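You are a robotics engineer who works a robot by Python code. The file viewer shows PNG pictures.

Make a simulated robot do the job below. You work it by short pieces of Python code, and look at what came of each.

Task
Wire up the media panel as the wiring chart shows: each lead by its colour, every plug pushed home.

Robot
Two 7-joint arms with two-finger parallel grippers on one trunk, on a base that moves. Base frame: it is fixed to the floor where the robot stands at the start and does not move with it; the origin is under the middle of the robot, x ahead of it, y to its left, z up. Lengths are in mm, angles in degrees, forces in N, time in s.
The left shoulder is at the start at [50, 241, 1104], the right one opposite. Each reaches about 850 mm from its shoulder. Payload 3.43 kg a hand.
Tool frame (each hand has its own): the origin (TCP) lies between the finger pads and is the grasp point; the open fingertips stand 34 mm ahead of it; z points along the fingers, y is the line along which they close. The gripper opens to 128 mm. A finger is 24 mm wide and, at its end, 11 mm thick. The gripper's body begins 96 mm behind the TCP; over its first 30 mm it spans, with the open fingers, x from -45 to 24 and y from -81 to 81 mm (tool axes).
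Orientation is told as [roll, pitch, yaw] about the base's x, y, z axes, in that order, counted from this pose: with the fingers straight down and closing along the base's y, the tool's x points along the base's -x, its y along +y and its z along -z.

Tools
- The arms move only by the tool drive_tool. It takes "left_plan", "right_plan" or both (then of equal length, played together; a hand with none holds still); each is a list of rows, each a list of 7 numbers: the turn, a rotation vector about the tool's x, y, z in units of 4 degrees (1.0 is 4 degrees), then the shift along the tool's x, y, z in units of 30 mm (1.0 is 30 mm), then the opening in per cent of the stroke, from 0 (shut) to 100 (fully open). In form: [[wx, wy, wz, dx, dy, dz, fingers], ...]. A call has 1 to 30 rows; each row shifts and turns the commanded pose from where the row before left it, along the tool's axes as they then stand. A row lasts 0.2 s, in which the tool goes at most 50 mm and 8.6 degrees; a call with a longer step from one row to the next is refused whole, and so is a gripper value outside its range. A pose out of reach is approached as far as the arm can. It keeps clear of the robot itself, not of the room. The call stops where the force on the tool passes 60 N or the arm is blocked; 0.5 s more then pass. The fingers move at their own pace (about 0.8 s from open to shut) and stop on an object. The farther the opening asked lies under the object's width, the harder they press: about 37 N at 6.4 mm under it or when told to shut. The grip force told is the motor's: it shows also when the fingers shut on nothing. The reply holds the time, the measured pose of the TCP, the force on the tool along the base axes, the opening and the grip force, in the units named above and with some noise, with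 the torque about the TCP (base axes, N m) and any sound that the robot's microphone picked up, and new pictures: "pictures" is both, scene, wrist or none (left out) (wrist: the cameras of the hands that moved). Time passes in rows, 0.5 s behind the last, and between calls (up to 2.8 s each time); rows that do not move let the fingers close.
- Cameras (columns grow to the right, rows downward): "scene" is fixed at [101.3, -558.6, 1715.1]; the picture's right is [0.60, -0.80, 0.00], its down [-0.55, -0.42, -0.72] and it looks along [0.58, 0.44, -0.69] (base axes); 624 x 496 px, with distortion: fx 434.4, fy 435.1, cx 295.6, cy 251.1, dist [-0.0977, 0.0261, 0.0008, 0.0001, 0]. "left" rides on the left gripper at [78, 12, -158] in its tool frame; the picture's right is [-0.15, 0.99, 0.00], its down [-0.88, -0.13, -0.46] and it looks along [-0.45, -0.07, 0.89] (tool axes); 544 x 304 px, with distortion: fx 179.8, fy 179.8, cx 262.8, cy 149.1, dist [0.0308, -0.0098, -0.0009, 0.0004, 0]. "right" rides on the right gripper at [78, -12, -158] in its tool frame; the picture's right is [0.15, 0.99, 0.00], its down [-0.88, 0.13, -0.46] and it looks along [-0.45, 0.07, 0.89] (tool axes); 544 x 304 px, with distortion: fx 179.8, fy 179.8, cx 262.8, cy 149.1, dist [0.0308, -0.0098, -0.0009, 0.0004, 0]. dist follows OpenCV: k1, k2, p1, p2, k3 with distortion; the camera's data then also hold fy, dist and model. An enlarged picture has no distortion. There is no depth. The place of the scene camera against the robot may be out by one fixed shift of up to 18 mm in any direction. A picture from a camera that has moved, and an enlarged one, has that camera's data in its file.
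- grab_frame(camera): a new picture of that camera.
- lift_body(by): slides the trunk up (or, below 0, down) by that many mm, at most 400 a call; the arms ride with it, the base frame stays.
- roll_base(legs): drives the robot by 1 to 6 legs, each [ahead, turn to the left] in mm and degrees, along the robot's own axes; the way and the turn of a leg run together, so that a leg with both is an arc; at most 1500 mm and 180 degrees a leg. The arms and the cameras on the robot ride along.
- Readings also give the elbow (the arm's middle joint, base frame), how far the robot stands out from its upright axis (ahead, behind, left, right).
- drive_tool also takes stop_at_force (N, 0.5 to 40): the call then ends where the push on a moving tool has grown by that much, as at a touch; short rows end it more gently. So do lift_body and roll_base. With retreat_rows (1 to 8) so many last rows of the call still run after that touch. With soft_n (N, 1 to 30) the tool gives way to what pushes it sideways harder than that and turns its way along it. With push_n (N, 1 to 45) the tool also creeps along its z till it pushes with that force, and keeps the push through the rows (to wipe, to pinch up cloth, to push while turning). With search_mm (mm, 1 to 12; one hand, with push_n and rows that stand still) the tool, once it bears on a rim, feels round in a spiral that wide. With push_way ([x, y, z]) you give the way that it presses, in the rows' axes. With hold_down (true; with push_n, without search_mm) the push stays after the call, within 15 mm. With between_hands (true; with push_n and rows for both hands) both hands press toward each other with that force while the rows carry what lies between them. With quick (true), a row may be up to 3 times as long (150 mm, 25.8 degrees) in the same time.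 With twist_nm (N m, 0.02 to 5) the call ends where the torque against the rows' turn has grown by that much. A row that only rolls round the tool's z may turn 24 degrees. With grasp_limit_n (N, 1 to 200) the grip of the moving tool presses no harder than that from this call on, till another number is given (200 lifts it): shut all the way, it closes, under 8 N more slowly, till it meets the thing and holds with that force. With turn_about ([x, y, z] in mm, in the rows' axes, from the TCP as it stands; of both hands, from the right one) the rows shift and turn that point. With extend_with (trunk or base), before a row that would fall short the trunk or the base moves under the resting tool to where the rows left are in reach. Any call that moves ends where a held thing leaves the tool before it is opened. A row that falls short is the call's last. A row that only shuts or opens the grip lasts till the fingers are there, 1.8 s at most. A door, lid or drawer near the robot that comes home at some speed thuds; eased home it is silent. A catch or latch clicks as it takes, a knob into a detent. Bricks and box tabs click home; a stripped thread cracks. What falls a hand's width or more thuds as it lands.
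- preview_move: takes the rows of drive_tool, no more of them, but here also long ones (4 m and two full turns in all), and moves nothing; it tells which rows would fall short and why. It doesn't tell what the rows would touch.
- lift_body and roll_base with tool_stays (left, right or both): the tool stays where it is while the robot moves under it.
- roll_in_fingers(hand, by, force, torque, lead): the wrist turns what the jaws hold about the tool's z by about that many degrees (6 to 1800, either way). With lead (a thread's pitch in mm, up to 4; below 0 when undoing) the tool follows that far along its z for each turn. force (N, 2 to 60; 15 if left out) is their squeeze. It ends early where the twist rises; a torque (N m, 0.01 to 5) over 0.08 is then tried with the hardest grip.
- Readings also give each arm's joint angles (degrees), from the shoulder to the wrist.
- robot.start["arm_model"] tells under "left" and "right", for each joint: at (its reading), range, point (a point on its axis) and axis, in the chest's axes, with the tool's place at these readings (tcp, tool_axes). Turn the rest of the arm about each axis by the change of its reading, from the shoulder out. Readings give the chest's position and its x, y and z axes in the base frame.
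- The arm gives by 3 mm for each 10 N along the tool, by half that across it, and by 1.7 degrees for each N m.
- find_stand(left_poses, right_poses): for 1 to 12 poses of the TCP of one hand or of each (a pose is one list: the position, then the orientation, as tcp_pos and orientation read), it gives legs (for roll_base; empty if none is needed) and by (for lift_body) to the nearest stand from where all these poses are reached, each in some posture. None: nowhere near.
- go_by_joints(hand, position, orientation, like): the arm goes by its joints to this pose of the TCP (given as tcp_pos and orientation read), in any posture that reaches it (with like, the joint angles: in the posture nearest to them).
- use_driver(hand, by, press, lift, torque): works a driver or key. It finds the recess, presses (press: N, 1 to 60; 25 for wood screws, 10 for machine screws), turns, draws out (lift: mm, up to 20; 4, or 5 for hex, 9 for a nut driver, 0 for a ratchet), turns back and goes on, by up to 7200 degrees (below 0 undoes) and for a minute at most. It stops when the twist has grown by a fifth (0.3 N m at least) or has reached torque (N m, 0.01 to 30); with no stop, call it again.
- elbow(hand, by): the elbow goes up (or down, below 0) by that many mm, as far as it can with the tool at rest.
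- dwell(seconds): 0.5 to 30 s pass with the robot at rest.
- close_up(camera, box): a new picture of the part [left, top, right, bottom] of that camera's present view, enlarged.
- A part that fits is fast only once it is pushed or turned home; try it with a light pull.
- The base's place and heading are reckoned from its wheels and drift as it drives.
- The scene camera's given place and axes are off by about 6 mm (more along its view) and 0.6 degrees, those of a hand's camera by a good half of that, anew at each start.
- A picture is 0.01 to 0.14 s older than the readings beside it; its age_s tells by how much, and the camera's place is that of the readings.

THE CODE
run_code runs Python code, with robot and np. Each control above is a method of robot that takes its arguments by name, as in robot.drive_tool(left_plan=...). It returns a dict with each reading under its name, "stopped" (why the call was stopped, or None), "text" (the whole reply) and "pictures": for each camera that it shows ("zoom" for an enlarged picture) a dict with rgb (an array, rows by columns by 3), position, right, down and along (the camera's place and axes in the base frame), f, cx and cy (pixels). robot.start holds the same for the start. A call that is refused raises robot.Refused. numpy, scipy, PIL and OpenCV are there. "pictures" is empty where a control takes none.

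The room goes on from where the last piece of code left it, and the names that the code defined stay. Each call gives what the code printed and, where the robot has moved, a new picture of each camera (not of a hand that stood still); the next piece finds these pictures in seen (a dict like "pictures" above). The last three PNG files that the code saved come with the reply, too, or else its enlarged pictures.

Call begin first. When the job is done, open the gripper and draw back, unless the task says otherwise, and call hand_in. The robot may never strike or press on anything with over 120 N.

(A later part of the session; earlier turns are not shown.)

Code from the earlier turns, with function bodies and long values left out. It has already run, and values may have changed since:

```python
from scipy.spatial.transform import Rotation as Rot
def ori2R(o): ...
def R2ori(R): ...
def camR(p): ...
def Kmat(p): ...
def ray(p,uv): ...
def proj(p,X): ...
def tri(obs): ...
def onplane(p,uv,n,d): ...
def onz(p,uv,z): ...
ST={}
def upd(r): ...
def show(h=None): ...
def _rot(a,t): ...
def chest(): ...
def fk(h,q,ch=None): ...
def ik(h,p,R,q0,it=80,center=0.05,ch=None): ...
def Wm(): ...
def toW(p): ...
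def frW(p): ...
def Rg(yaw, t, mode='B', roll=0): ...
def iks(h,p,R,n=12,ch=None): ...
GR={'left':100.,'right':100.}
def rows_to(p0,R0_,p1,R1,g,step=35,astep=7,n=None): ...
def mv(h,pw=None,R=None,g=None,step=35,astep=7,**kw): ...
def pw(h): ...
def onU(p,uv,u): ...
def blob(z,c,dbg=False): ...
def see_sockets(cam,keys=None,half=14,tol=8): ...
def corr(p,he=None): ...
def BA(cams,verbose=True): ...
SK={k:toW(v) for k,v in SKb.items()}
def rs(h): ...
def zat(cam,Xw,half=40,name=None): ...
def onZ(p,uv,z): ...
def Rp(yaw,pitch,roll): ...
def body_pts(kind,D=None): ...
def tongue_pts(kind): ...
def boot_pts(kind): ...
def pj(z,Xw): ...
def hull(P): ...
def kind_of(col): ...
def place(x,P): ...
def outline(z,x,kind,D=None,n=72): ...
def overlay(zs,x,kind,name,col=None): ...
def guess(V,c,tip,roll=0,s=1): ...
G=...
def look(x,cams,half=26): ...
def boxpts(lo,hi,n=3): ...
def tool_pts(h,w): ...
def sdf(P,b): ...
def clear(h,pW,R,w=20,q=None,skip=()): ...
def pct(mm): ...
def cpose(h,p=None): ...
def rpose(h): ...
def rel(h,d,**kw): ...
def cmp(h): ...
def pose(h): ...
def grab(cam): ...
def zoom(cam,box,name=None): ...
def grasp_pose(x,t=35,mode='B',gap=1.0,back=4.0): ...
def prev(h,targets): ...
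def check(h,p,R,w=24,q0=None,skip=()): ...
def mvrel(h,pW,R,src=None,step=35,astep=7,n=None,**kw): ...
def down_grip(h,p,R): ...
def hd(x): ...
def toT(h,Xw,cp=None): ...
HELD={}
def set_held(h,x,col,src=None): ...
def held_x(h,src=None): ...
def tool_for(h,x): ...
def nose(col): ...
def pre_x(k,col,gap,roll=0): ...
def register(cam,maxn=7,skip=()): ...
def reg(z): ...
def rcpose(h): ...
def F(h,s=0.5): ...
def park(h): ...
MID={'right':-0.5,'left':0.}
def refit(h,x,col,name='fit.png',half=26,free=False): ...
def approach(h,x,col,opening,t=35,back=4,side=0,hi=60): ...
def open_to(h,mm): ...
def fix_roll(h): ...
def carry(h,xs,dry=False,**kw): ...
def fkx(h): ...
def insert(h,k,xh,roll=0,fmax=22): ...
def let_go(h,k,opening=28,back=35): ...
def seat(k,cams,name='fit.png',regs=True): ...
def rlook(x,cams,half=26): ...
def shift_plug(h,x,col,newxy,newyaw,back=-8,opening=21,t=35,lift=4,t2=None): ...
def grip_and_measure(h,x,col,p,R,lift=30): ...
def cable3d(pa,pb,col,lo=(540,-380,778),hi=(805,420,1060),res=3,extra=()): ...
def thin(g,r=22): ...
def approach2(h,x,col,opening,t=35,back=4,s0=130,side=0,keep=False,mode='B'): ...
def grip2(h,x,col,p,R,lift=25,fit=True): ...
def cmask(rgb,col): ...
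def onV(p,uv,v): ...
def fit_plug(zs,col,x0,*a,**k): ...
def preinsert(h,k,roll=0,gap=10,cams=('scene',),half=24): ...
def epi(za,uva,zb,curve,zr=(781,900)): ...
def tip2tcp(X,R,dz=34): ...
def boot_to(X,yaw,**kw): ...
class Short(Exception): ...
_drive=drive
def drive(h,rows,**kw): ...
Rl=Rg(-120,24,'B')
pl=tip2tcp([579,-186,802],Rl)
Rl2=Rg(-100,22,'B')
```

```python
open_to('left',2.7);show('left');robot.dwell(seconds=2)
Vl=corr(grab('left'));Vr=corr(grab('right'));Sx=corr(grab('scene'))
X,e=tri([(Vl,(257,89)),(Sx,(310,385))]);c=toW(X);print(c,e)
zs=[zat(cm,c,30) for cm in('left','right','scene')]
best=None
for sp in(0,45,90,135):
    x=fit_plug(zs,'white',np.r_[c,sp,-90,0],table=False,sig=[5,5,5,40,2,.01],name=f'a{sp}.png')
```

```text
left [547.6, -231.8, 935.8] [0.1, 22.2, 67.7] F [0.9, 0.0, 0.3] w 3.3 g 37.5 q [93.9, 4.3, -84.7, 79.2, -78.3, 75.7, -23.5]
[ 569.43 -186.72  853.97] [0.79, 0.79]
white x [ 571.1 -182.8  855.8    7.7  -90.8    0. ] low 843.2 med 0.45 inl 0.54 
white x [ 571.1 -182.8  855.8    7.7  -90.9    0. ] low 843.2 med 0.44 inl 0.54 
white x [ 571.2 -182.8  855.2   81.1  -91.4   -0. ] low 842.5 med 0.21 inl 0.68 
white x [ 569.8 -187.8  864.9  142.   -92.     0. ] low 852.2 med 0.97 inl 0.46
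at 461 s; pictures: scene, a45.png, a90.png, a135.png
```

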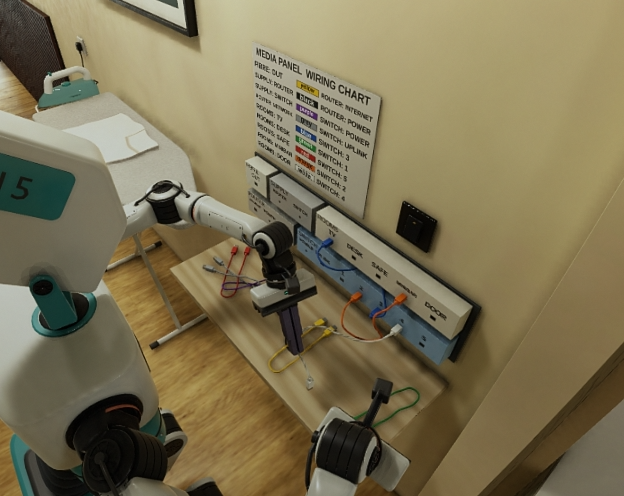

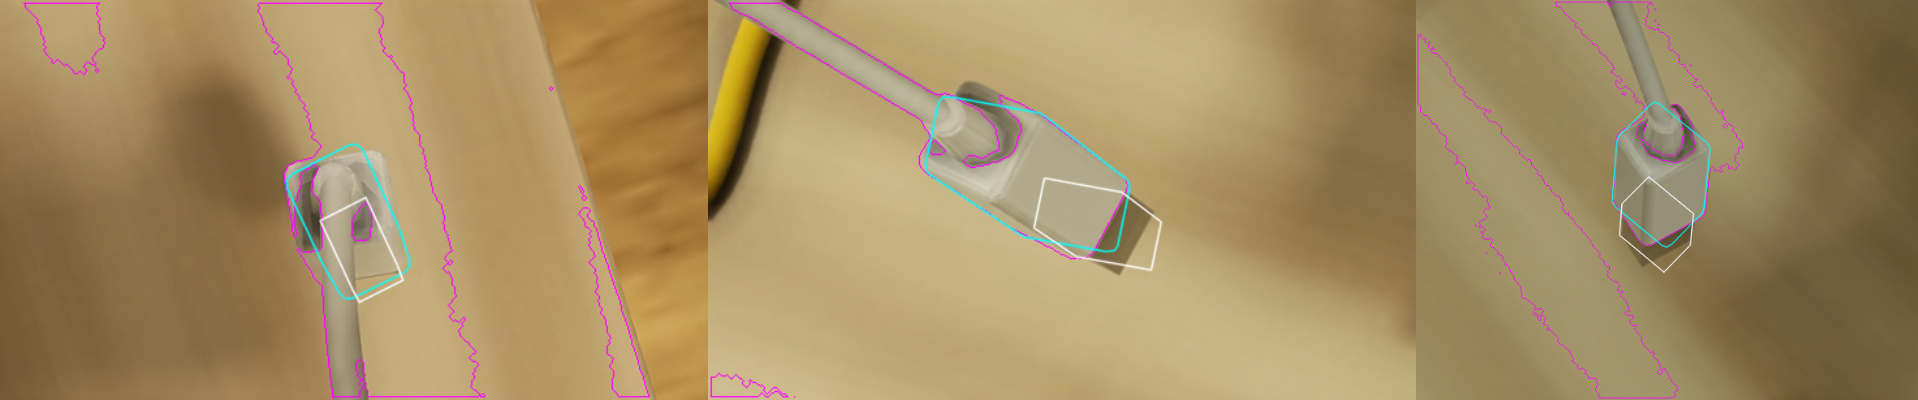

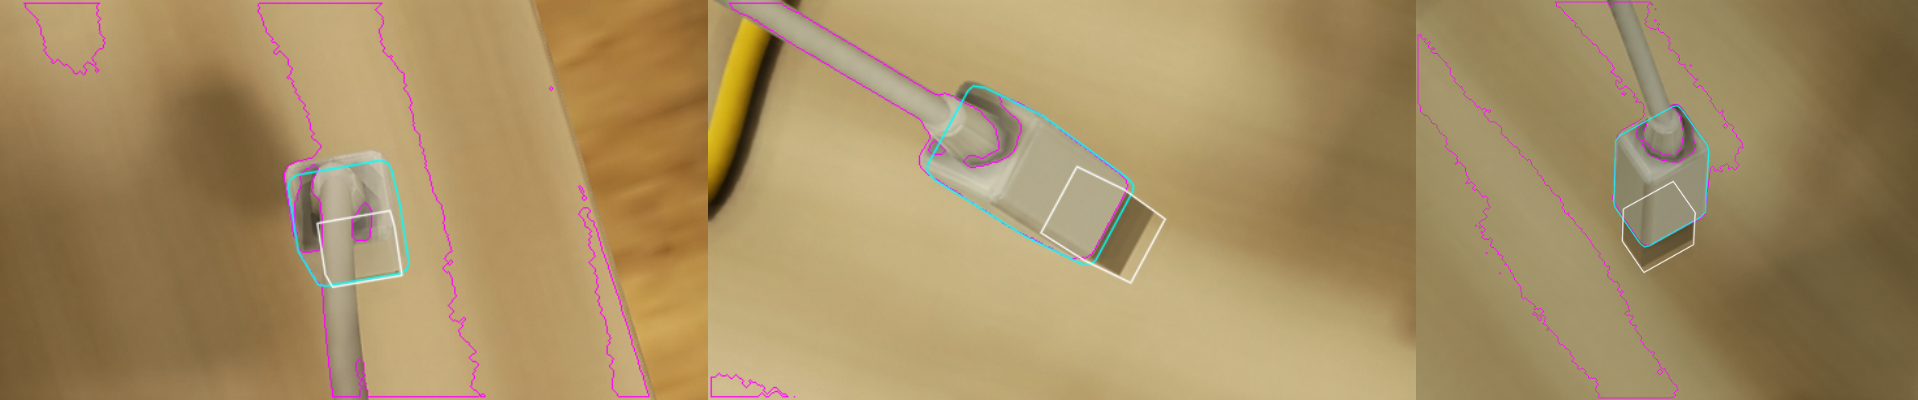

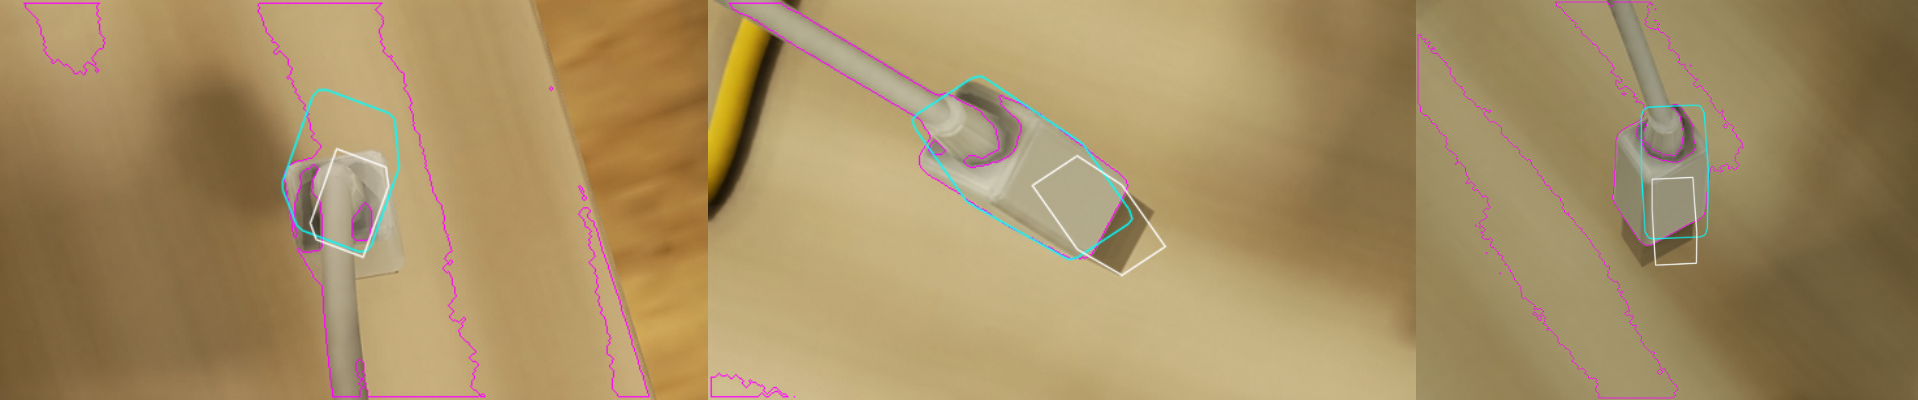

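```python
def std_held(h,col,t=35,deeper=0.,roll=0):
    c,s=np.cos(np.radians(t)),np.sin(np.radians(t));a=np.array([c,0,s]);up=np.array([s,0,-c])
    low=np.array([-12,0,34.]);front=np.array([12,0,34.])
    ht=(6.05 if roll==0 else 7.55) if kind_of(col)=='flat' else 6.4
    p=a*(front@a-8.6)+up*(low@up+ht-.8+deeper);p[1]=MID[h]
    HELD[h]=dict(col=col,p=p,R=np.c_[a,[0,-1,0],up]@Rp(0,0,roll))
std_held('right','white',deeper=3);print(HELD['right'])
xd=np.array([571,-183.5,856,261,-90,0.]);p,R=tool_for('right',xd);zt=Wm().T@R[:,2];print(p,zt)
check('right',p,R,34,q0=[60,75,-70,105,-44,65,100])
GR['right']=pct(34)
print(prev('right',[(p-zt*110+[0,0,30],R),(p-zt*35,R),(p,R)]))
p0,Ra=pose('right')
for f in np.linspace(0,1,6):
    Rf=Ra@Rot.from_rotvec(f*Rot.from_matrix(Ra.T@R).as_rotvec()).as_matrix();pf=toW(p0)*(1-f)+f*(p-zt*110+[0,0,30]);print(clear('right',pf,Rf,34))
```

```text
{'col': 'white', 'p': array([ 1.79, -0.5 , 33.59]), 'R': array([[ 0.82,  0.  ,  0.57],
       [ 0.  , -1.  ,  0.  ],
       [ 0.57,  0.  , -0.82]])}
[ 566.36 -209.58  876.73] [ 0.13  0.81 -0.57]
right q [ 58.  76. -69. 105. -47.  57. 105.] err 0.0 margin 39 elbow [ 261. -513. 1056.] [(81, 'fing', 'table'), (97, 'cam', 'table'), (118, 'body', 'table')]
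every row is in reach
[(197, 'fing', 'post'), (204, 'cam', 'post'), (208, 'fing', 'table')]
[(160, 'cam', 'post'), (199, 'fing', 'table'), (206, 'fing', 'post')]
[(123, 'cam', 'post'), (179, 'wrist', 'post'), (181, 'body', 'post')]
[(113, 'cam', 'post'), (132, 'body', 'post'), (138, 'wrist', 'post')]
[(117, 'body', 'post'), (123, 'wrist', 'post'), (134, 'cam', 'post')]
[(127, 'body', 'post'), (131, 'wrist', 'post'), (146, 'cam', 'cab')]
at 461 s; pictures: scene
```

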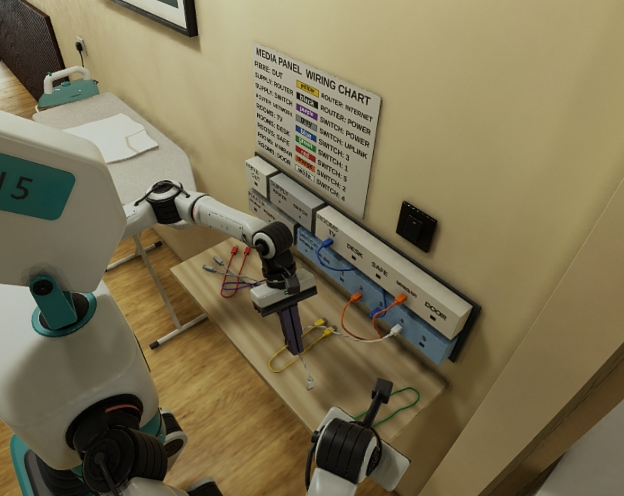

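```python
mv('right',p-zt*110+[0,0,30],R,step=20,astep=6);mv('right',p-zt*35,R,step=15);mv('right',p-zt*35,R);show('right')
zs=[zat(cm,xd[:3],30) for cm in('right','left','scene')]
x=fit_plug(zs[:1],'white',xd,table=False,sig=[3,.1,3,.1,2,.01],name=None);overlay(zs,x,'flat','fit.png','white')
```

```text
!! off target by 3.8 mm 0.4 deg [92.9, 84.9, -93.4, 96.5, -36.1, 74.8, 100.8]
right [500.2, -350.5, 895.3] [0.6, -55.0, 68.6] F [-0.3, -0.2, -0.1] w 34.0 g 0.0 q [84.6, 79.6, -97.0, 102.3, -37.6, 59.1, 97.9]
white x [ 571.3 -183.5  853.8  261.   -90.    -0. ] low 841.2 med 1.63 inl 0.26
at 468 s; pictures: scene, right, fit.png
```

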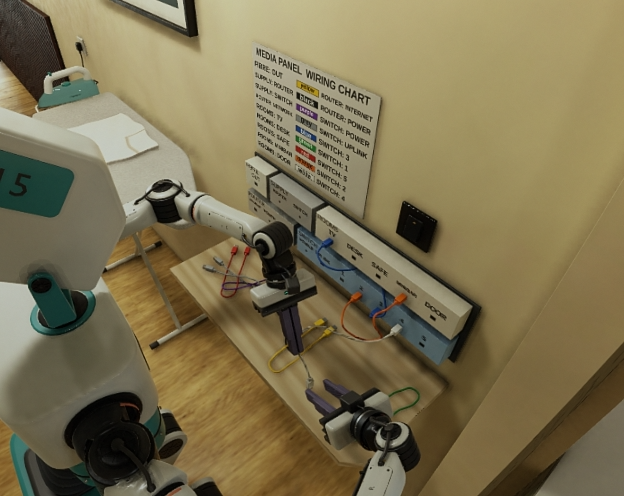

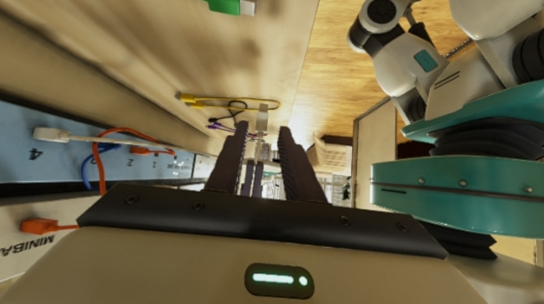

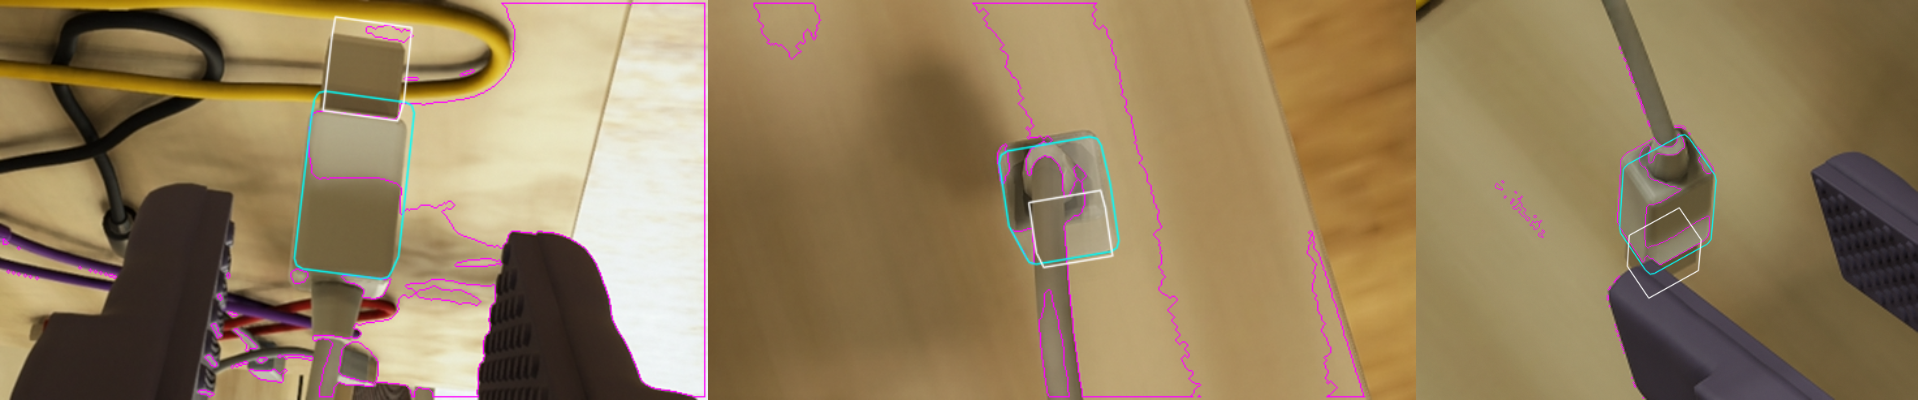

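```python
xd=np.array([571.9,-183.8,856.2,261,-90,0.]);p,R=tool_for('right',xd)
mvrel('right',p,R,step=5,stop_at_force=3)
zs=[zat(cm,xd[:3],30) for cm in('right','left','scene')];overlay(zs,xd,'flat','a.png')
open_to('right',20);open_to('right',0);robot.dwell(seconds=.5);show('right')
xh=held_x('right',cpose('right'));zs=[zat(cm,xd[:3],30) for cm in('right','left','scene')];overlay(zs,xh,'flat','b.png')
```

```text
right [512.0, -322.8, 877.1] [-0.5, -55.1, 69.0] F [1.1, -0.7, -0.4] w 13.7 g 36.9 q [82.1, 76.5, -97.8, 104.5, -39.0, 52.2, 98.6]
at 472 s; pictures: scene, right, a.png, b.png
```

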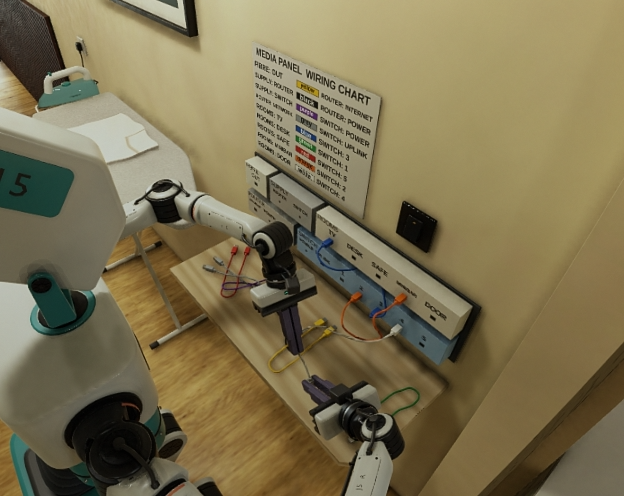

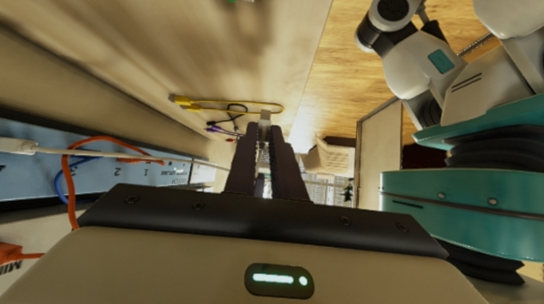

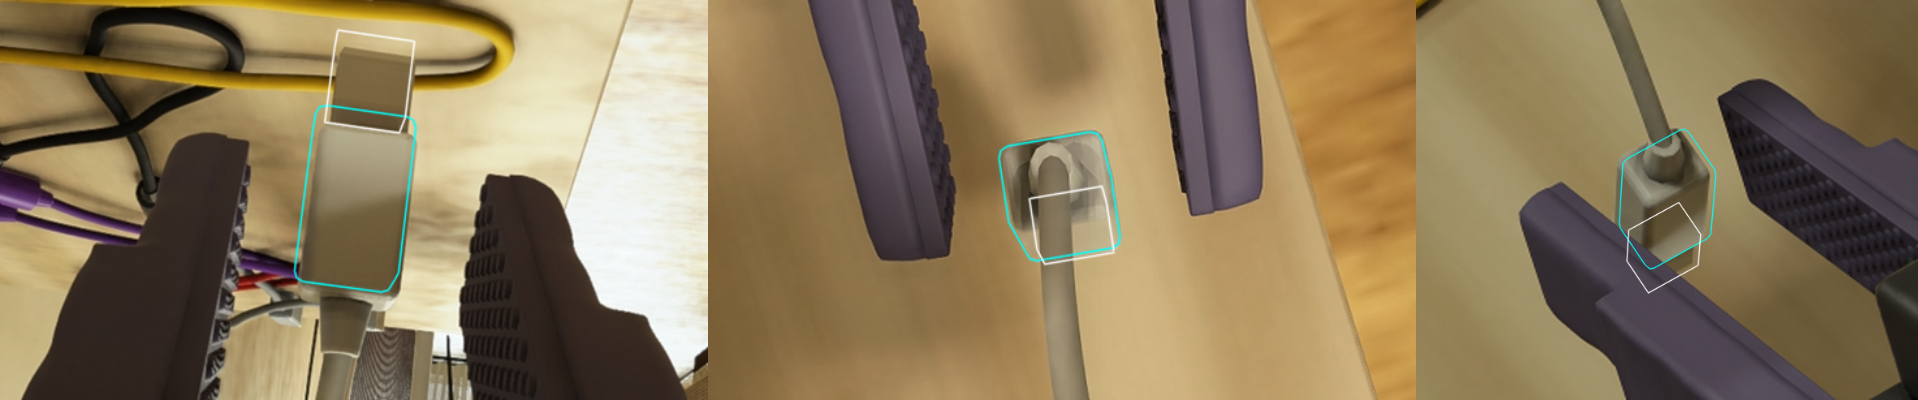

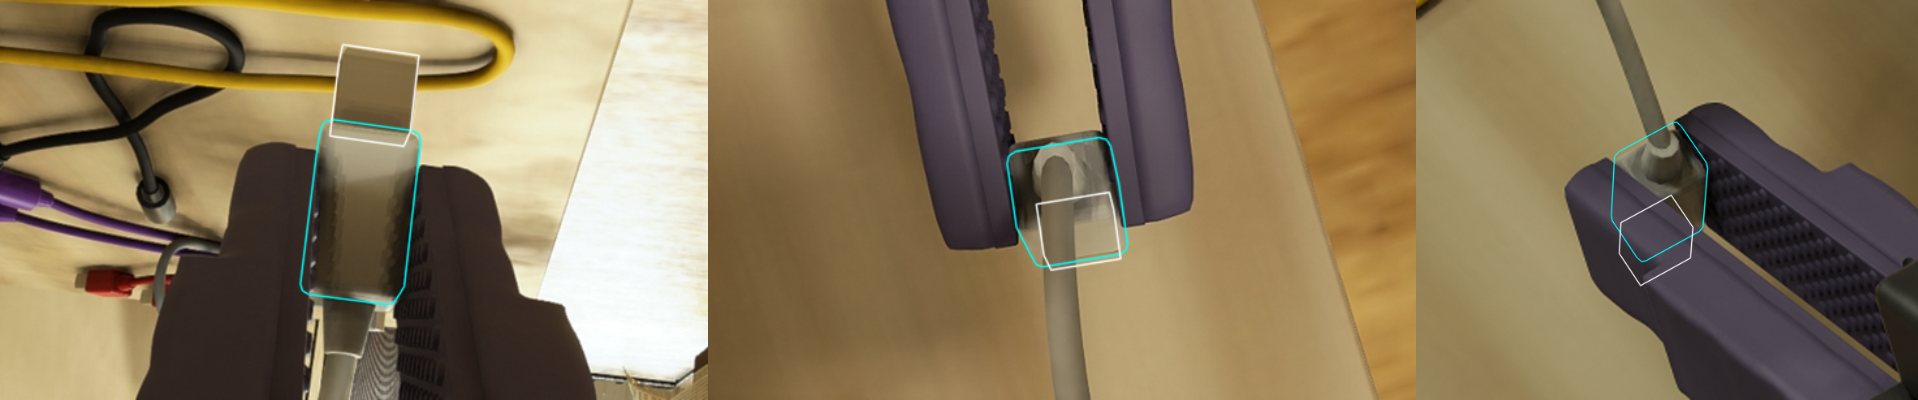

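```python
open_to('left',24);rel('left',[0,25,50],step=12);mv('left',[560,30,1020],Rg(-80,35,'B'));mv('left',[640,40,1060],Rg(-55,55,'B'))
xe=[630,-290,920,0,0,0];p1,R1=tool_for('right',xe);p0,Ra=pose('right');q=None
for f in np.linspace(0,1,5):
    Rf=Ra@Rot.from_rotvec(f*Rot.from_matrix(Ra.T@R1).as_rotvec()).as_matrix();q=check('right',toW(p0)*(1-f)+f*p1,Rf,14,q0=q)
carry('right',[xe],step=10,astep=5)
zat('left',[660,-250,900],150,'a.png')
carry('right',[[745,-296,1004,0,0,0]],step=12)
xh,zs=preinsert('right','DOOR',0,cams=('left',),half=30)
```

```text
right q [ 66.  77. -79. 105. -44.  55. 103.] err 0.0 margin 39 elbow [ 262. -513. 1068.] [(82, 'fing', 'table'), (97, 'cam', 'table'), (119, 'body', 'table')]
right q [ 73.  72. -74. 105. -63.  69.  96.] err 0.0 margin 39 elbow [ 286. -506. 1074.] [(93, 'fing', 'table'), (114, 'cam', 'post'), (127, 'wrist', 'post')]
right q [ 83.  70. -77. 110. -79.  76.  84.] err 0.0 margin 34 elbow [ 300. -502. 1091.] [(111, 'fing', 'table'), (121, 'cam', 'post'), (132, 'body', 'pl_MINI')]
right q [ 89.  71. -80. 119. -95.  78.  70.] err 0.0 margin 25 elbow [ 297. -504. 1103.] [(130, 'fing', 'table'), (154, 'fing', 'pl_S4'), (155, 'cam', 'post')]
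right q [  87.   75.  -78.  129. -113.   76.   53.] err 0.0 margin 15 elbow [ 274. -511. 1100.] [(151, 'fing', 'table'), (156, 'fing', 'pl_S4'), (163, 'fing', 'pl_MINI')]
right q [  90.   76.  -81.  129. -113.   75.   54.] err 0.0 margin 15 elbow [ 273. -511. 1104.] [(151, 'fing', 'table'), (156, 'fing', 'pl_S4'), (163, 'fing', 'pl_MINI')]
every row is in reach
right [ 631.5 -289.1  918.3    0.3   -0.    -0. ] [ 0.52 -0.5   0.2 ] 13.7 [99.9, 75.6, -93.8, 128.9, -112.5, 71.5, 55.0]
right q [ 104.   58.  -87.   99. -103.   76.   41.] err 0.0 margin 39 elbow [ 355. -471. 1151.] [(60, 'fing', 'pl_MINI'), (70, 'fing', 'panel'), (99, 'body', 'post')]
every row is in reach
right [ 743.9 -297.2 1003.3    0.2   -0.1    0.1] [ 0.15  0.75 -1.  ] 13.7 [108.6, 57.9, -92.3, 98.8, -100.2, 74.7, 40.4]
right q [ 104.   53.  -88.   91. -102.   75.   37.] err 0.0 margin 40 elbow [ 375. -456. 1152.] [(39, 'fing', 'panel'), (49, 'fing', 'pl_MINI'), (77, 'fing', 'wall')]
reg right ['DOOR', 'SAFE', 'DESK', 'UP'] [ 0.48  0.14 -1.87  0.05 -0.03  0.1 ] res 0.27
held rel [-9.3 -1.1 -0.  -0.1 -0.   0.2] F [-0.25  0.17 -0.3 ]
reg left ['SS', 'SR', 'DESK', 'SP', 'UP', 'SAFE', 'S1'] [-0.14  0.8   1.05  0.05  0.01 -0.08] res 0.06
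at 489 s; pictures: scene, right, left, a.png, fit.png
```

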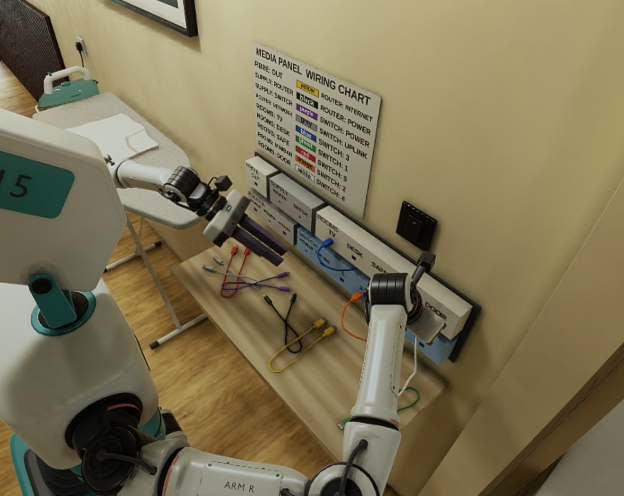

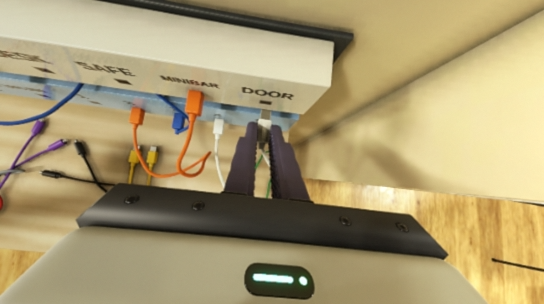

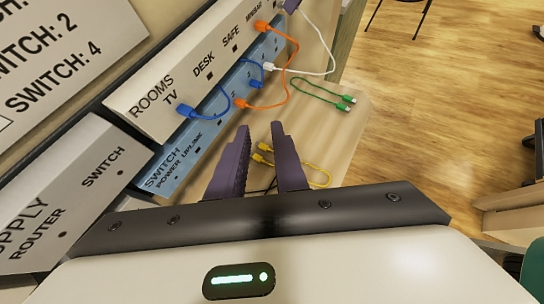

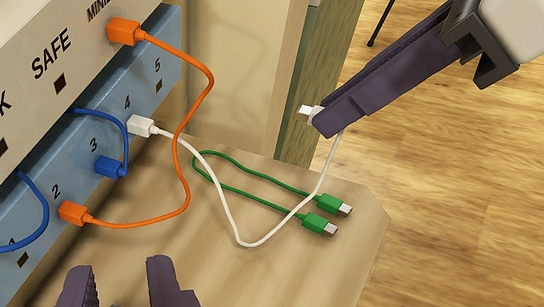

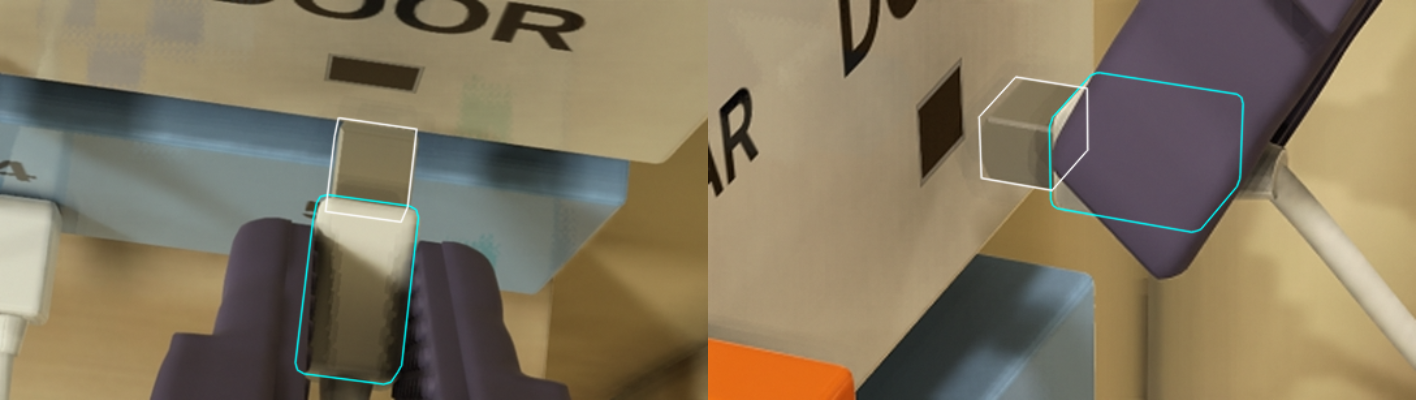

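```python
ok=insert('right','DOOR',xh,0,fmax=20)
if ok:
    let_go('right','DOOR',back=30)
    zat('left',SK['DOOR']-[12,0,0],22,'a.png');zat('right',SK['DOOR']-[12,0,0],22,'b.png')
    rel('right',[-60,0,40],step=12);park('right')
    zat('scene',[720,-180,900],170,'c.png')
```

```text
[(-2.0, 0.3, -0.1, -0.2), (0.1, -0.1, -0.2, -0.4), (1.1, 0.3, -0.0, -0.2), (1.9, 1.4, 0.6, -2.3), (3.1, 2.8, 0.4, -1.4), (4.6, 3.9, 0.4, -1.5), (6.9, 3.7, 0.6, -1.7), (7.7, 5.6, 0.8, -1.3), (8.7, 8.4, 0.7, -0.5), (9.0, 10.8, 1.1, -0.4), (12.9, 7.6, -0.3, -0.6), (13.0, 13.9, -0.3, -0.2), (12.8, 17.0, -0.3, -0.3), (12.7, 20.6, 1.3, 0.7)]
home [12.74 -0.43  0.53] 13.7
eased to [-5.41 -0.13 -0.94]
  !! off target by 4.5 mm 0.2 deg [116.4, 95.5, -83.2, 118.2, -77.6, 115.3, 23.4]
at 516 s; pictures: scene, right, a.png, b.png, c.png
```

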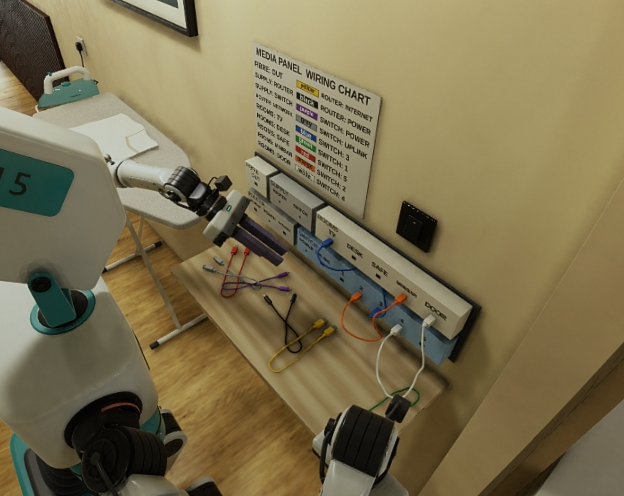

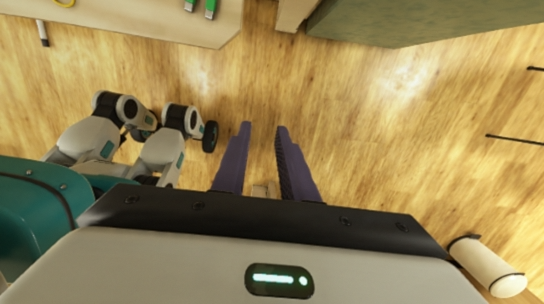

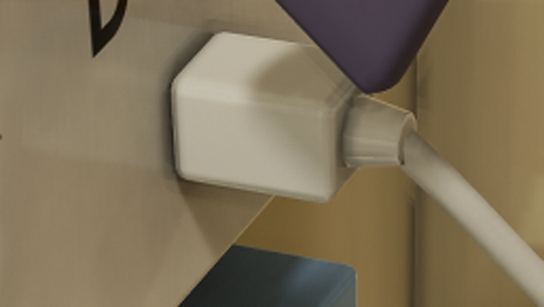

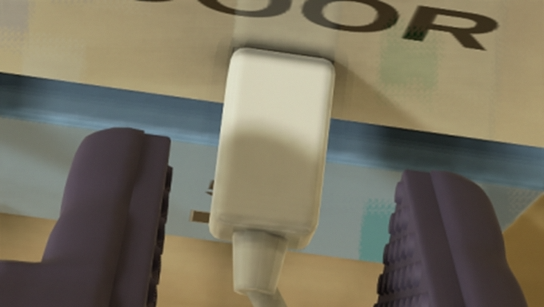

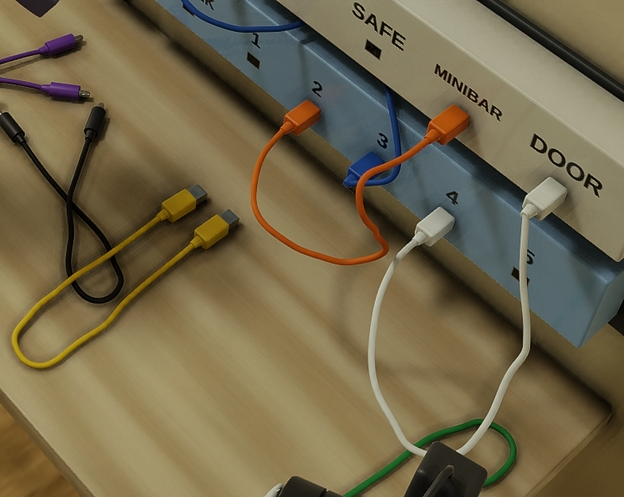

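```python
mv('left',[600,180,1040],Rg(0,25,'B'));GR['left']=pct(60);mv('left',[570,280,930],Rg(30,20,'B'))
for k,nm in(('e2','a.png'),('e1','b.png')):
    G[k]=fit_plug(look(G[k],['left','scene']),'grey',G[k],name=nm)
for k in('e2','e1'):
    for mode in 'BA':
        p,R=grasp_pose(G[k],mode=mode);print(k,mode);check('left',p,R)
        for o in iks('left',frW(p),R,6)[:2]: print('   ',o[0].round(),round(o[1]),o[2].round())
```

```text
grey x [616.7 319.7 789.5 117.5  -2.   86.6] low 781.3 med 0.07 inl 1.0 
grey x [656.  329.6 789.5  96.1   1.3  81.3] low 781.1 med 0.1 inl 0.73 
e2 B
left q [  96.   26. -119.   77.  -86.  100.  168.] err 0.0 margin 4 elbow [ 495.  377. 1130.] [(21, 'fing', 'table'), (42, 'wrist', 'panel'), (47, 'body', 'panel')]
    [  96.   26. -120.   77.  -85.   99.  168.] 4 [ 495.  376. 1131.]
e2 A
left q [  95.   26. -118.   77.  -87.  101.  -12.] err 0.0 margin 14 elbow [ 494.  379. 1126.] [(21, 'fing', 'table'), (42, 'wrist', 'panel'), (51, 'body', 'panel')]
    [  95.   26. -118.   77.  -87.  101.  -12.] 14 [ 494.  379. 1126.]
    [  93.   27. -115.   77.   91. -102.  168.] 4 [ 494.  382. 1119.]
e1 B
left q [  93.   28. -114.   81. -101.   99.  152.] err 0.0 margin 16 elbow [ 491.  388. 1118.] [(21, 'fing', 'table'), (55, 'wrist', 'panel'), (59, 'body', 'panel')]
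    [  93.   28. -114.   81. -100.   99.  152.] 16 [ 491.  388. 1119.]
    [  93.   28. -113.   81.   79. -100.  -28.] 15 [ 491.  389. 1116.]
e1 A
left q [  95.   27. -117.   81.  -98.   97.  -28.] err 0.0 margin 18 elbow [ 492.  385. 1126.] [(21, 'fing', 'table'), (55, 'wrist', 'panel'), (61, 'body', 'panel')]
    [  95.   27. -117.   81.  -98.   97.  -28.] 18 [ 492.  385. 1126.]
    [  38.  -20.    9.   81.  -62. -112.   75.] 3 [396. 161. 892.]
at 520 s; pictures: scene, left, a.png, b.png
```

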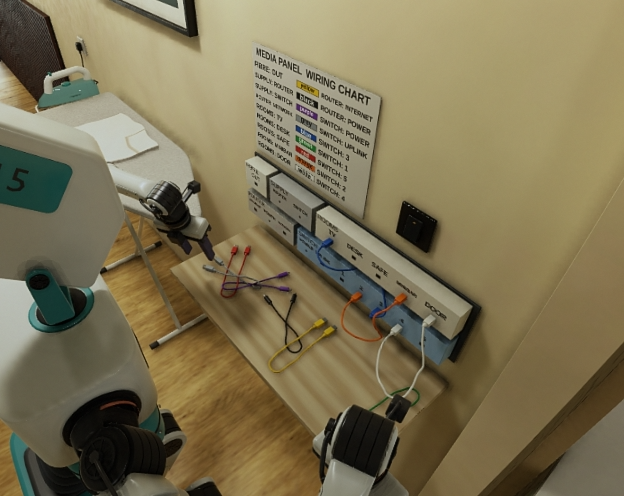

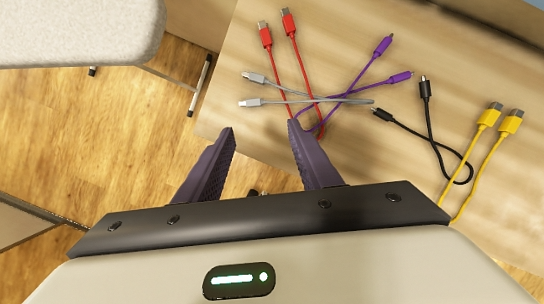

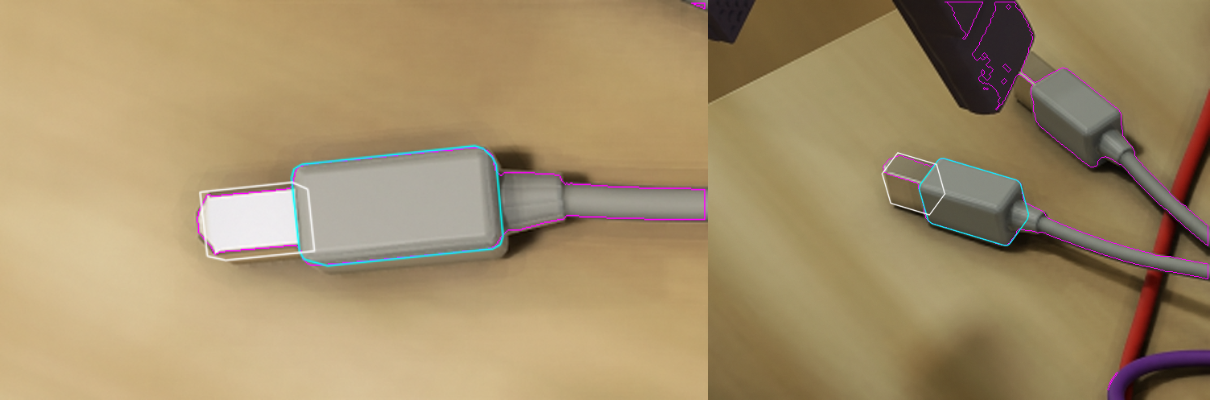

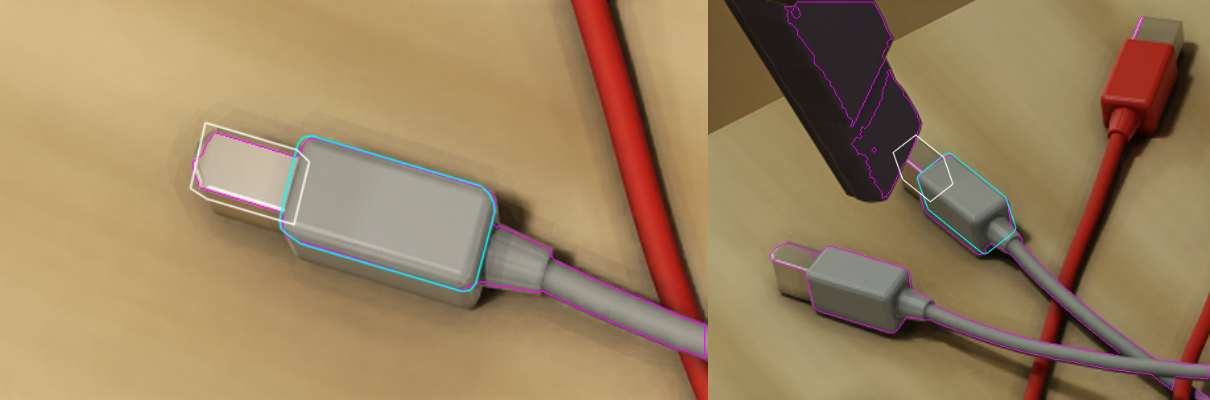

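```python
def approach2(h,x,col,opening,t=35,back=4,s0=130,side=0,dyaw=0,fit=True):
    def gp(x):
        y=np.array(x,float);y[3]+=dyaw;p,R=grasp_pose(y,t,back=back);return p-Wm().T@R[:,1]*MID[h]+hd(x)[1]*side,R
    p,R=gp(x);GR[h]=pct(opening);zt=Wm().T@R[:,2]
    check(h,p,R,opening)
    pv=prev(h,[(p-zt*max(s0,45),R),(p,R)])
    if 'every row' not in pv: raise Short(pv)
    if s0>45: mv(h,p-zt*s0,R)
    mv(h,p-zt*45,R,step=15)
    def rf(x,name):
        y=refit(h,x,col,name)
        if np.linalg.norm(y[:3]-x[:3])>5 or abs(y[3]-x[3])>10: print('   refit far off, kept the old pose');return x
        return y
    if fit: x=rf(x,None)
    p,R=gp(x);zt=Wm().T@R[:,2]
    mvrel(h,p-zt*28,R,src=(cpose(h)[0],pose(h)[1]))
    if fit: x=rf(x,'fit.png')
    else: overlay([zat(h,x[:3],26)],x,kind_of(col),'fit.png')
    p,R=gp(x)
    print('to go',((frW(p)-cpose(h)[0])@R).round(1),'w',ST[h+'_gripper_width'],ST[h+'_joint angles'],toW(ST[h+'_contact_force']))
    return x,p,R
x=G['e2'].copy();x[2]=788.2;x[4]=-1;x[5]=90;x[0]-=.7
mv('left',[600,260,950],Rg(80,25,'B'))
x,p,R=approach2('left',x,'grey',26,s0=90,dyaw=-10)
zf=zat('left',x[:3],26,'a.png');cpl=cpose('left')
```

```text
left q [  96.   28. -118.   84.  -92.   99.  164.] err 0.0 margin 8 elbow [ 491.  386. 1130.] [(21, 'fing', 'table'), (66, 'wrist', 'panel'), (71, 'body', 'panel')]
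grey x [616.1 319.9 788.2 117.6  -1.   94.6] low 780.1 med 0.03 inl 0.98 
grey x [616.6 320.  788.2 117.3  -1.   95.2] low 780.1 med 0.03 inl 0.98 
to go [-0.4  0.2 27.2] w 26.0 [100.8, 24.4, -121.1, 83.2, -86.1, 98.8, 163.9] [-0.24  0.15  0.4 ]
at 526 s; pictures: scene, left, fit.png, a.png
```

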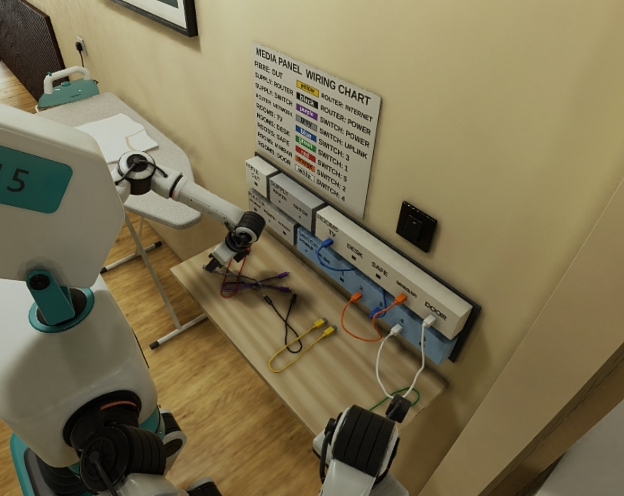

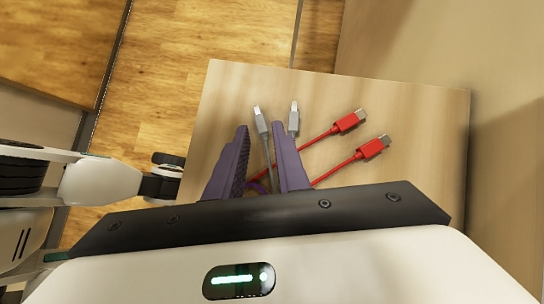

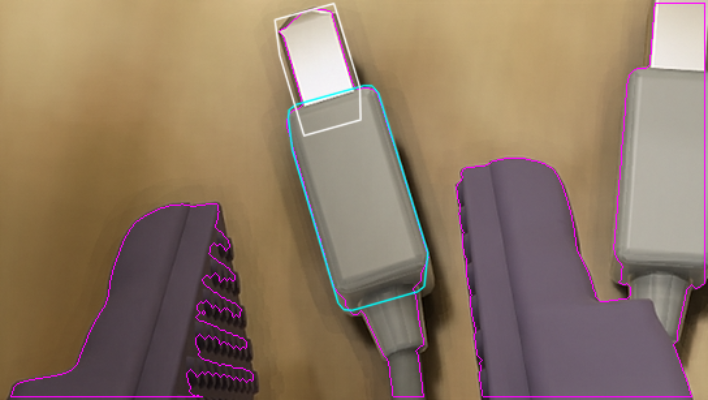

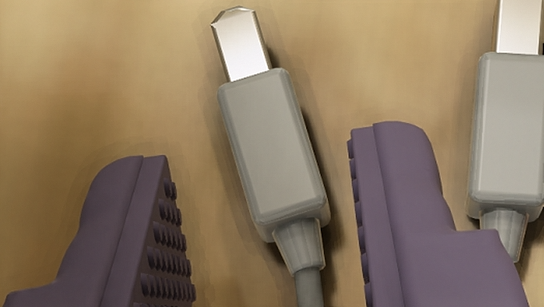

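```python
pc,Rc=cpl;ys=[]
for uv in[(166,155),(351,129)]:
    X=onplane(zf,np.array(uv),Rc[:,2],pc@Rc[:,2]+34);print(Rc.T@(X-pc));ys.append((Rc.T@(X-pc))[1])
MID['left']=float(np.mean(ys));print(MID)
p=p-Wm().T@R[:,1]*MID['left']
xx=grip2('left',x,'grey',p,R,50)
xh=held_x('left');zs=[zat(c,xh[:3]-hd(xh)[0]*15,45) for c in('left','scene')];overlay(zs,xh,'flat','fit.png')
```

```text
[ 12.14 -13.83  34.  ]
[12.25 13.98 34.  ]
{'right': -0.5, 'left': 0.07461988301078026}
STOP stopped in row 8 (left hand): the force on the tool changed by as much as was asked; the commanded pose now lies on the row's line, as far along as the tool got
touch at [ 0.97  0.53 -1.09] [-0.5, 0.7, 0.9]
grip 11.9 37.4 [0.2, -0.2, 0.1]
grey x [614.4 323.8 787.8 107.4  -1.   90. ] low 780.0 med 0.4 inl 0.53 
   fit rejected, using the prediction
in hand [ 1.9   0.07 35.  ] axis [ 0.81 -0.    0.59]
at 533 s; pictures: scene, left, held.png, fit.png
```

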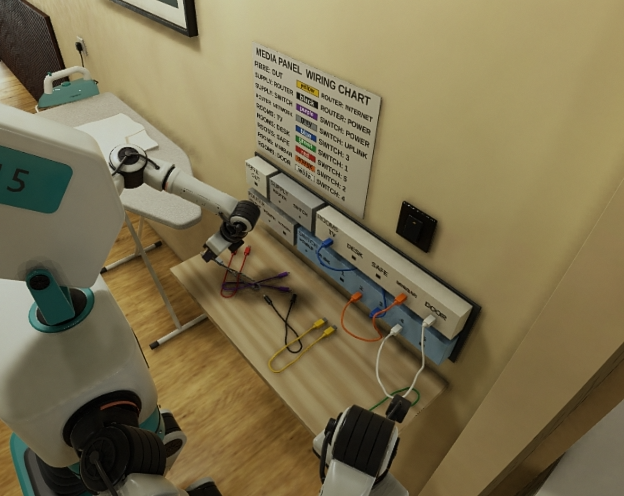

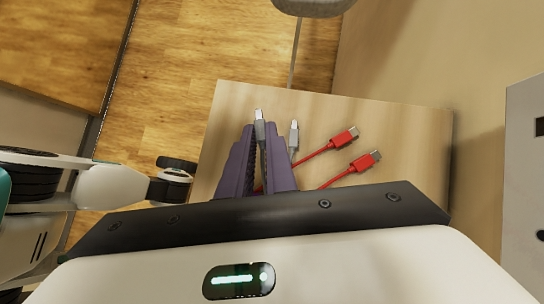

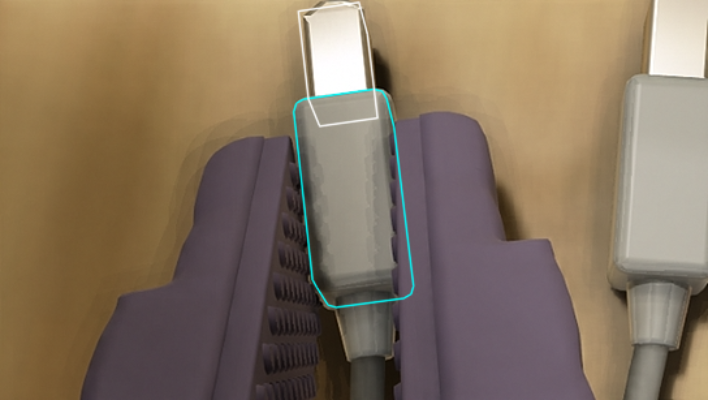

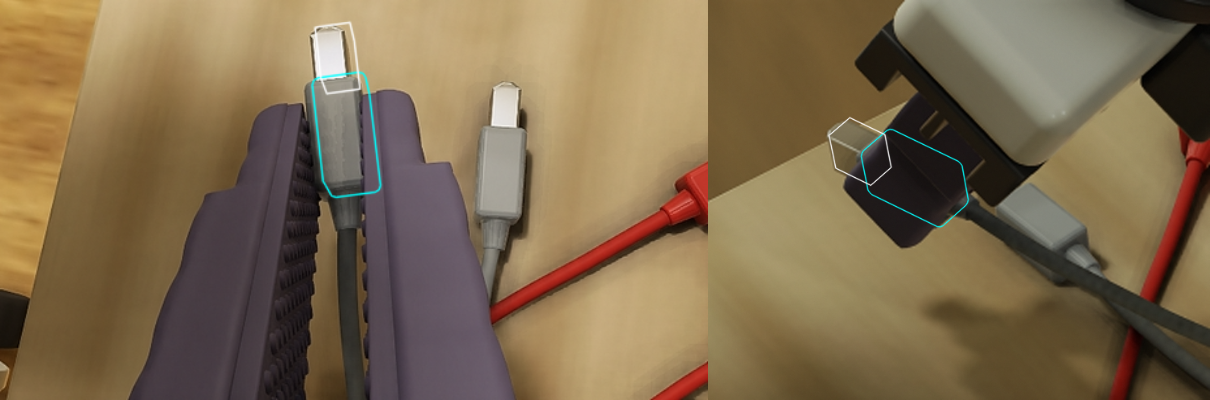

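```python
for k in('UP','NET'):
    for roll in(0,180):
        pi,Ri=tool_for('left',pre_x(k,'grey',-12,roll));print(k,roll,(Wm().T@Ri[:,2]).round(2))
        for o in iks('left',frW(pi),Ri,10)[:3]: print('   ',o[0].round(),round(o[1]),o[2].round(),clear('left',pi,Ri,12,o[0]))
carry('left',[[640,270,890,70,0,90],[670,200,915,25,0,90]],step=12)
mv('right',[560,-120,1000],Rg(50,50,'B'))
zat('right',[680,200,850],130,'a.png');zat('scene',[680,200,850],130,'b.png');
```

```text
UP 0 [ 0.59 -0.81  0.  ]
    [ 48.  39. -65.  85.  -2.  14. -30.] 59 [404. 445. 949.] [(19, 'fing', 'panel'), (37, 'cam', 'panel'), (42, 'wrist', 'table')]
    [ 56.  42. -77.  85.  30.  15. -55.] 59 [417. 453. 977.] [(19, 'fing', 'panel'), (37, 'cam', 'panel'), (42, 'wrist', 'table')]
    [ 40.  35. -51.  85. -39.  16.  -0.] 58 [388. 429. 917.] [(19, 'fing', 'panel'), (37, 'cam', 'panel'), (42, 'wrist', 'table')]
UP 180 [ 0.59  0.81 -0.  ]
NET 0 [ 0.59 -0.81  0.  ]
    [ 34.  49. -41.  78. -25.  37.  -9.] 66 [346. 490. 943.] [(-39, 'wrist', 'board'), (-31, 'fore', 'board'), (3, 'cam', 'board')]
    [ 48.  56. -65.  78.   3.  35. -27.] 66 [361. 509. 990.] [(-39, 'wrist', 'board'), (-31, 'fore', 'board'), (3, 'cam', 'board')]
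    [  82.   55. -118.   78. -131.  -44.  125.] 29 [ 403.  506. 1074.] [(-39, 'wrist', 'board'), (-31, 'fore', 'board'), (3, 'cam', 'board')]
NET 180 [ 0.59  0.81 -0.  ]
    [ 39. -15. -34.  57. 100.  93.  -7.] 8 [400. 170. 890.] [(19, 'fing', 'panel'), (37, 'cam', 'panel'), (44, 'body', 'table')]
    [  87.  -10. -135.   57. -138.  110.   40.] 5 [ 504.  189. 1082.] [(19, 'fing', 'panel'), (37, 'cam', 'panel'), (44, 'body', 'table')]
    [  82.   -6. -122.   57.   26. -114. -146.] 1 [ 505.  210. 1055.] [(19, 'fing', 'panel'), (37, 'cam', 'panel'), (44, 'body', 'table')]
left q [ 113.   26. -119.  104.  -95.   98.  144.] err 0.0 margin 17 elbow [ 477.  379. 1212.] [(114, 'body', 'panel'), (122, 'fing', 'table'), (138, 'body', 'pl_TV')]
left q [ 110.   35. -108.  118. -112.   89.  111.] err 0.0 margin 26 elbow [ 463.  420. 1196.] [(135, 'fing', 'panel'), (147, 'fing', 'table'), (148, 'body', 'pl_TV')]
every row is in reach
left [671.7 200.8 913.9  25.3  -0.   90.1] [ 0.15  0.75 -0.5 ] 11.9 [117.3, 31.8, -116.4, 117.7, -108.9, 82.5, 113.4]
at 540 s; pictures: scene, right, left, a.png, b.png
```

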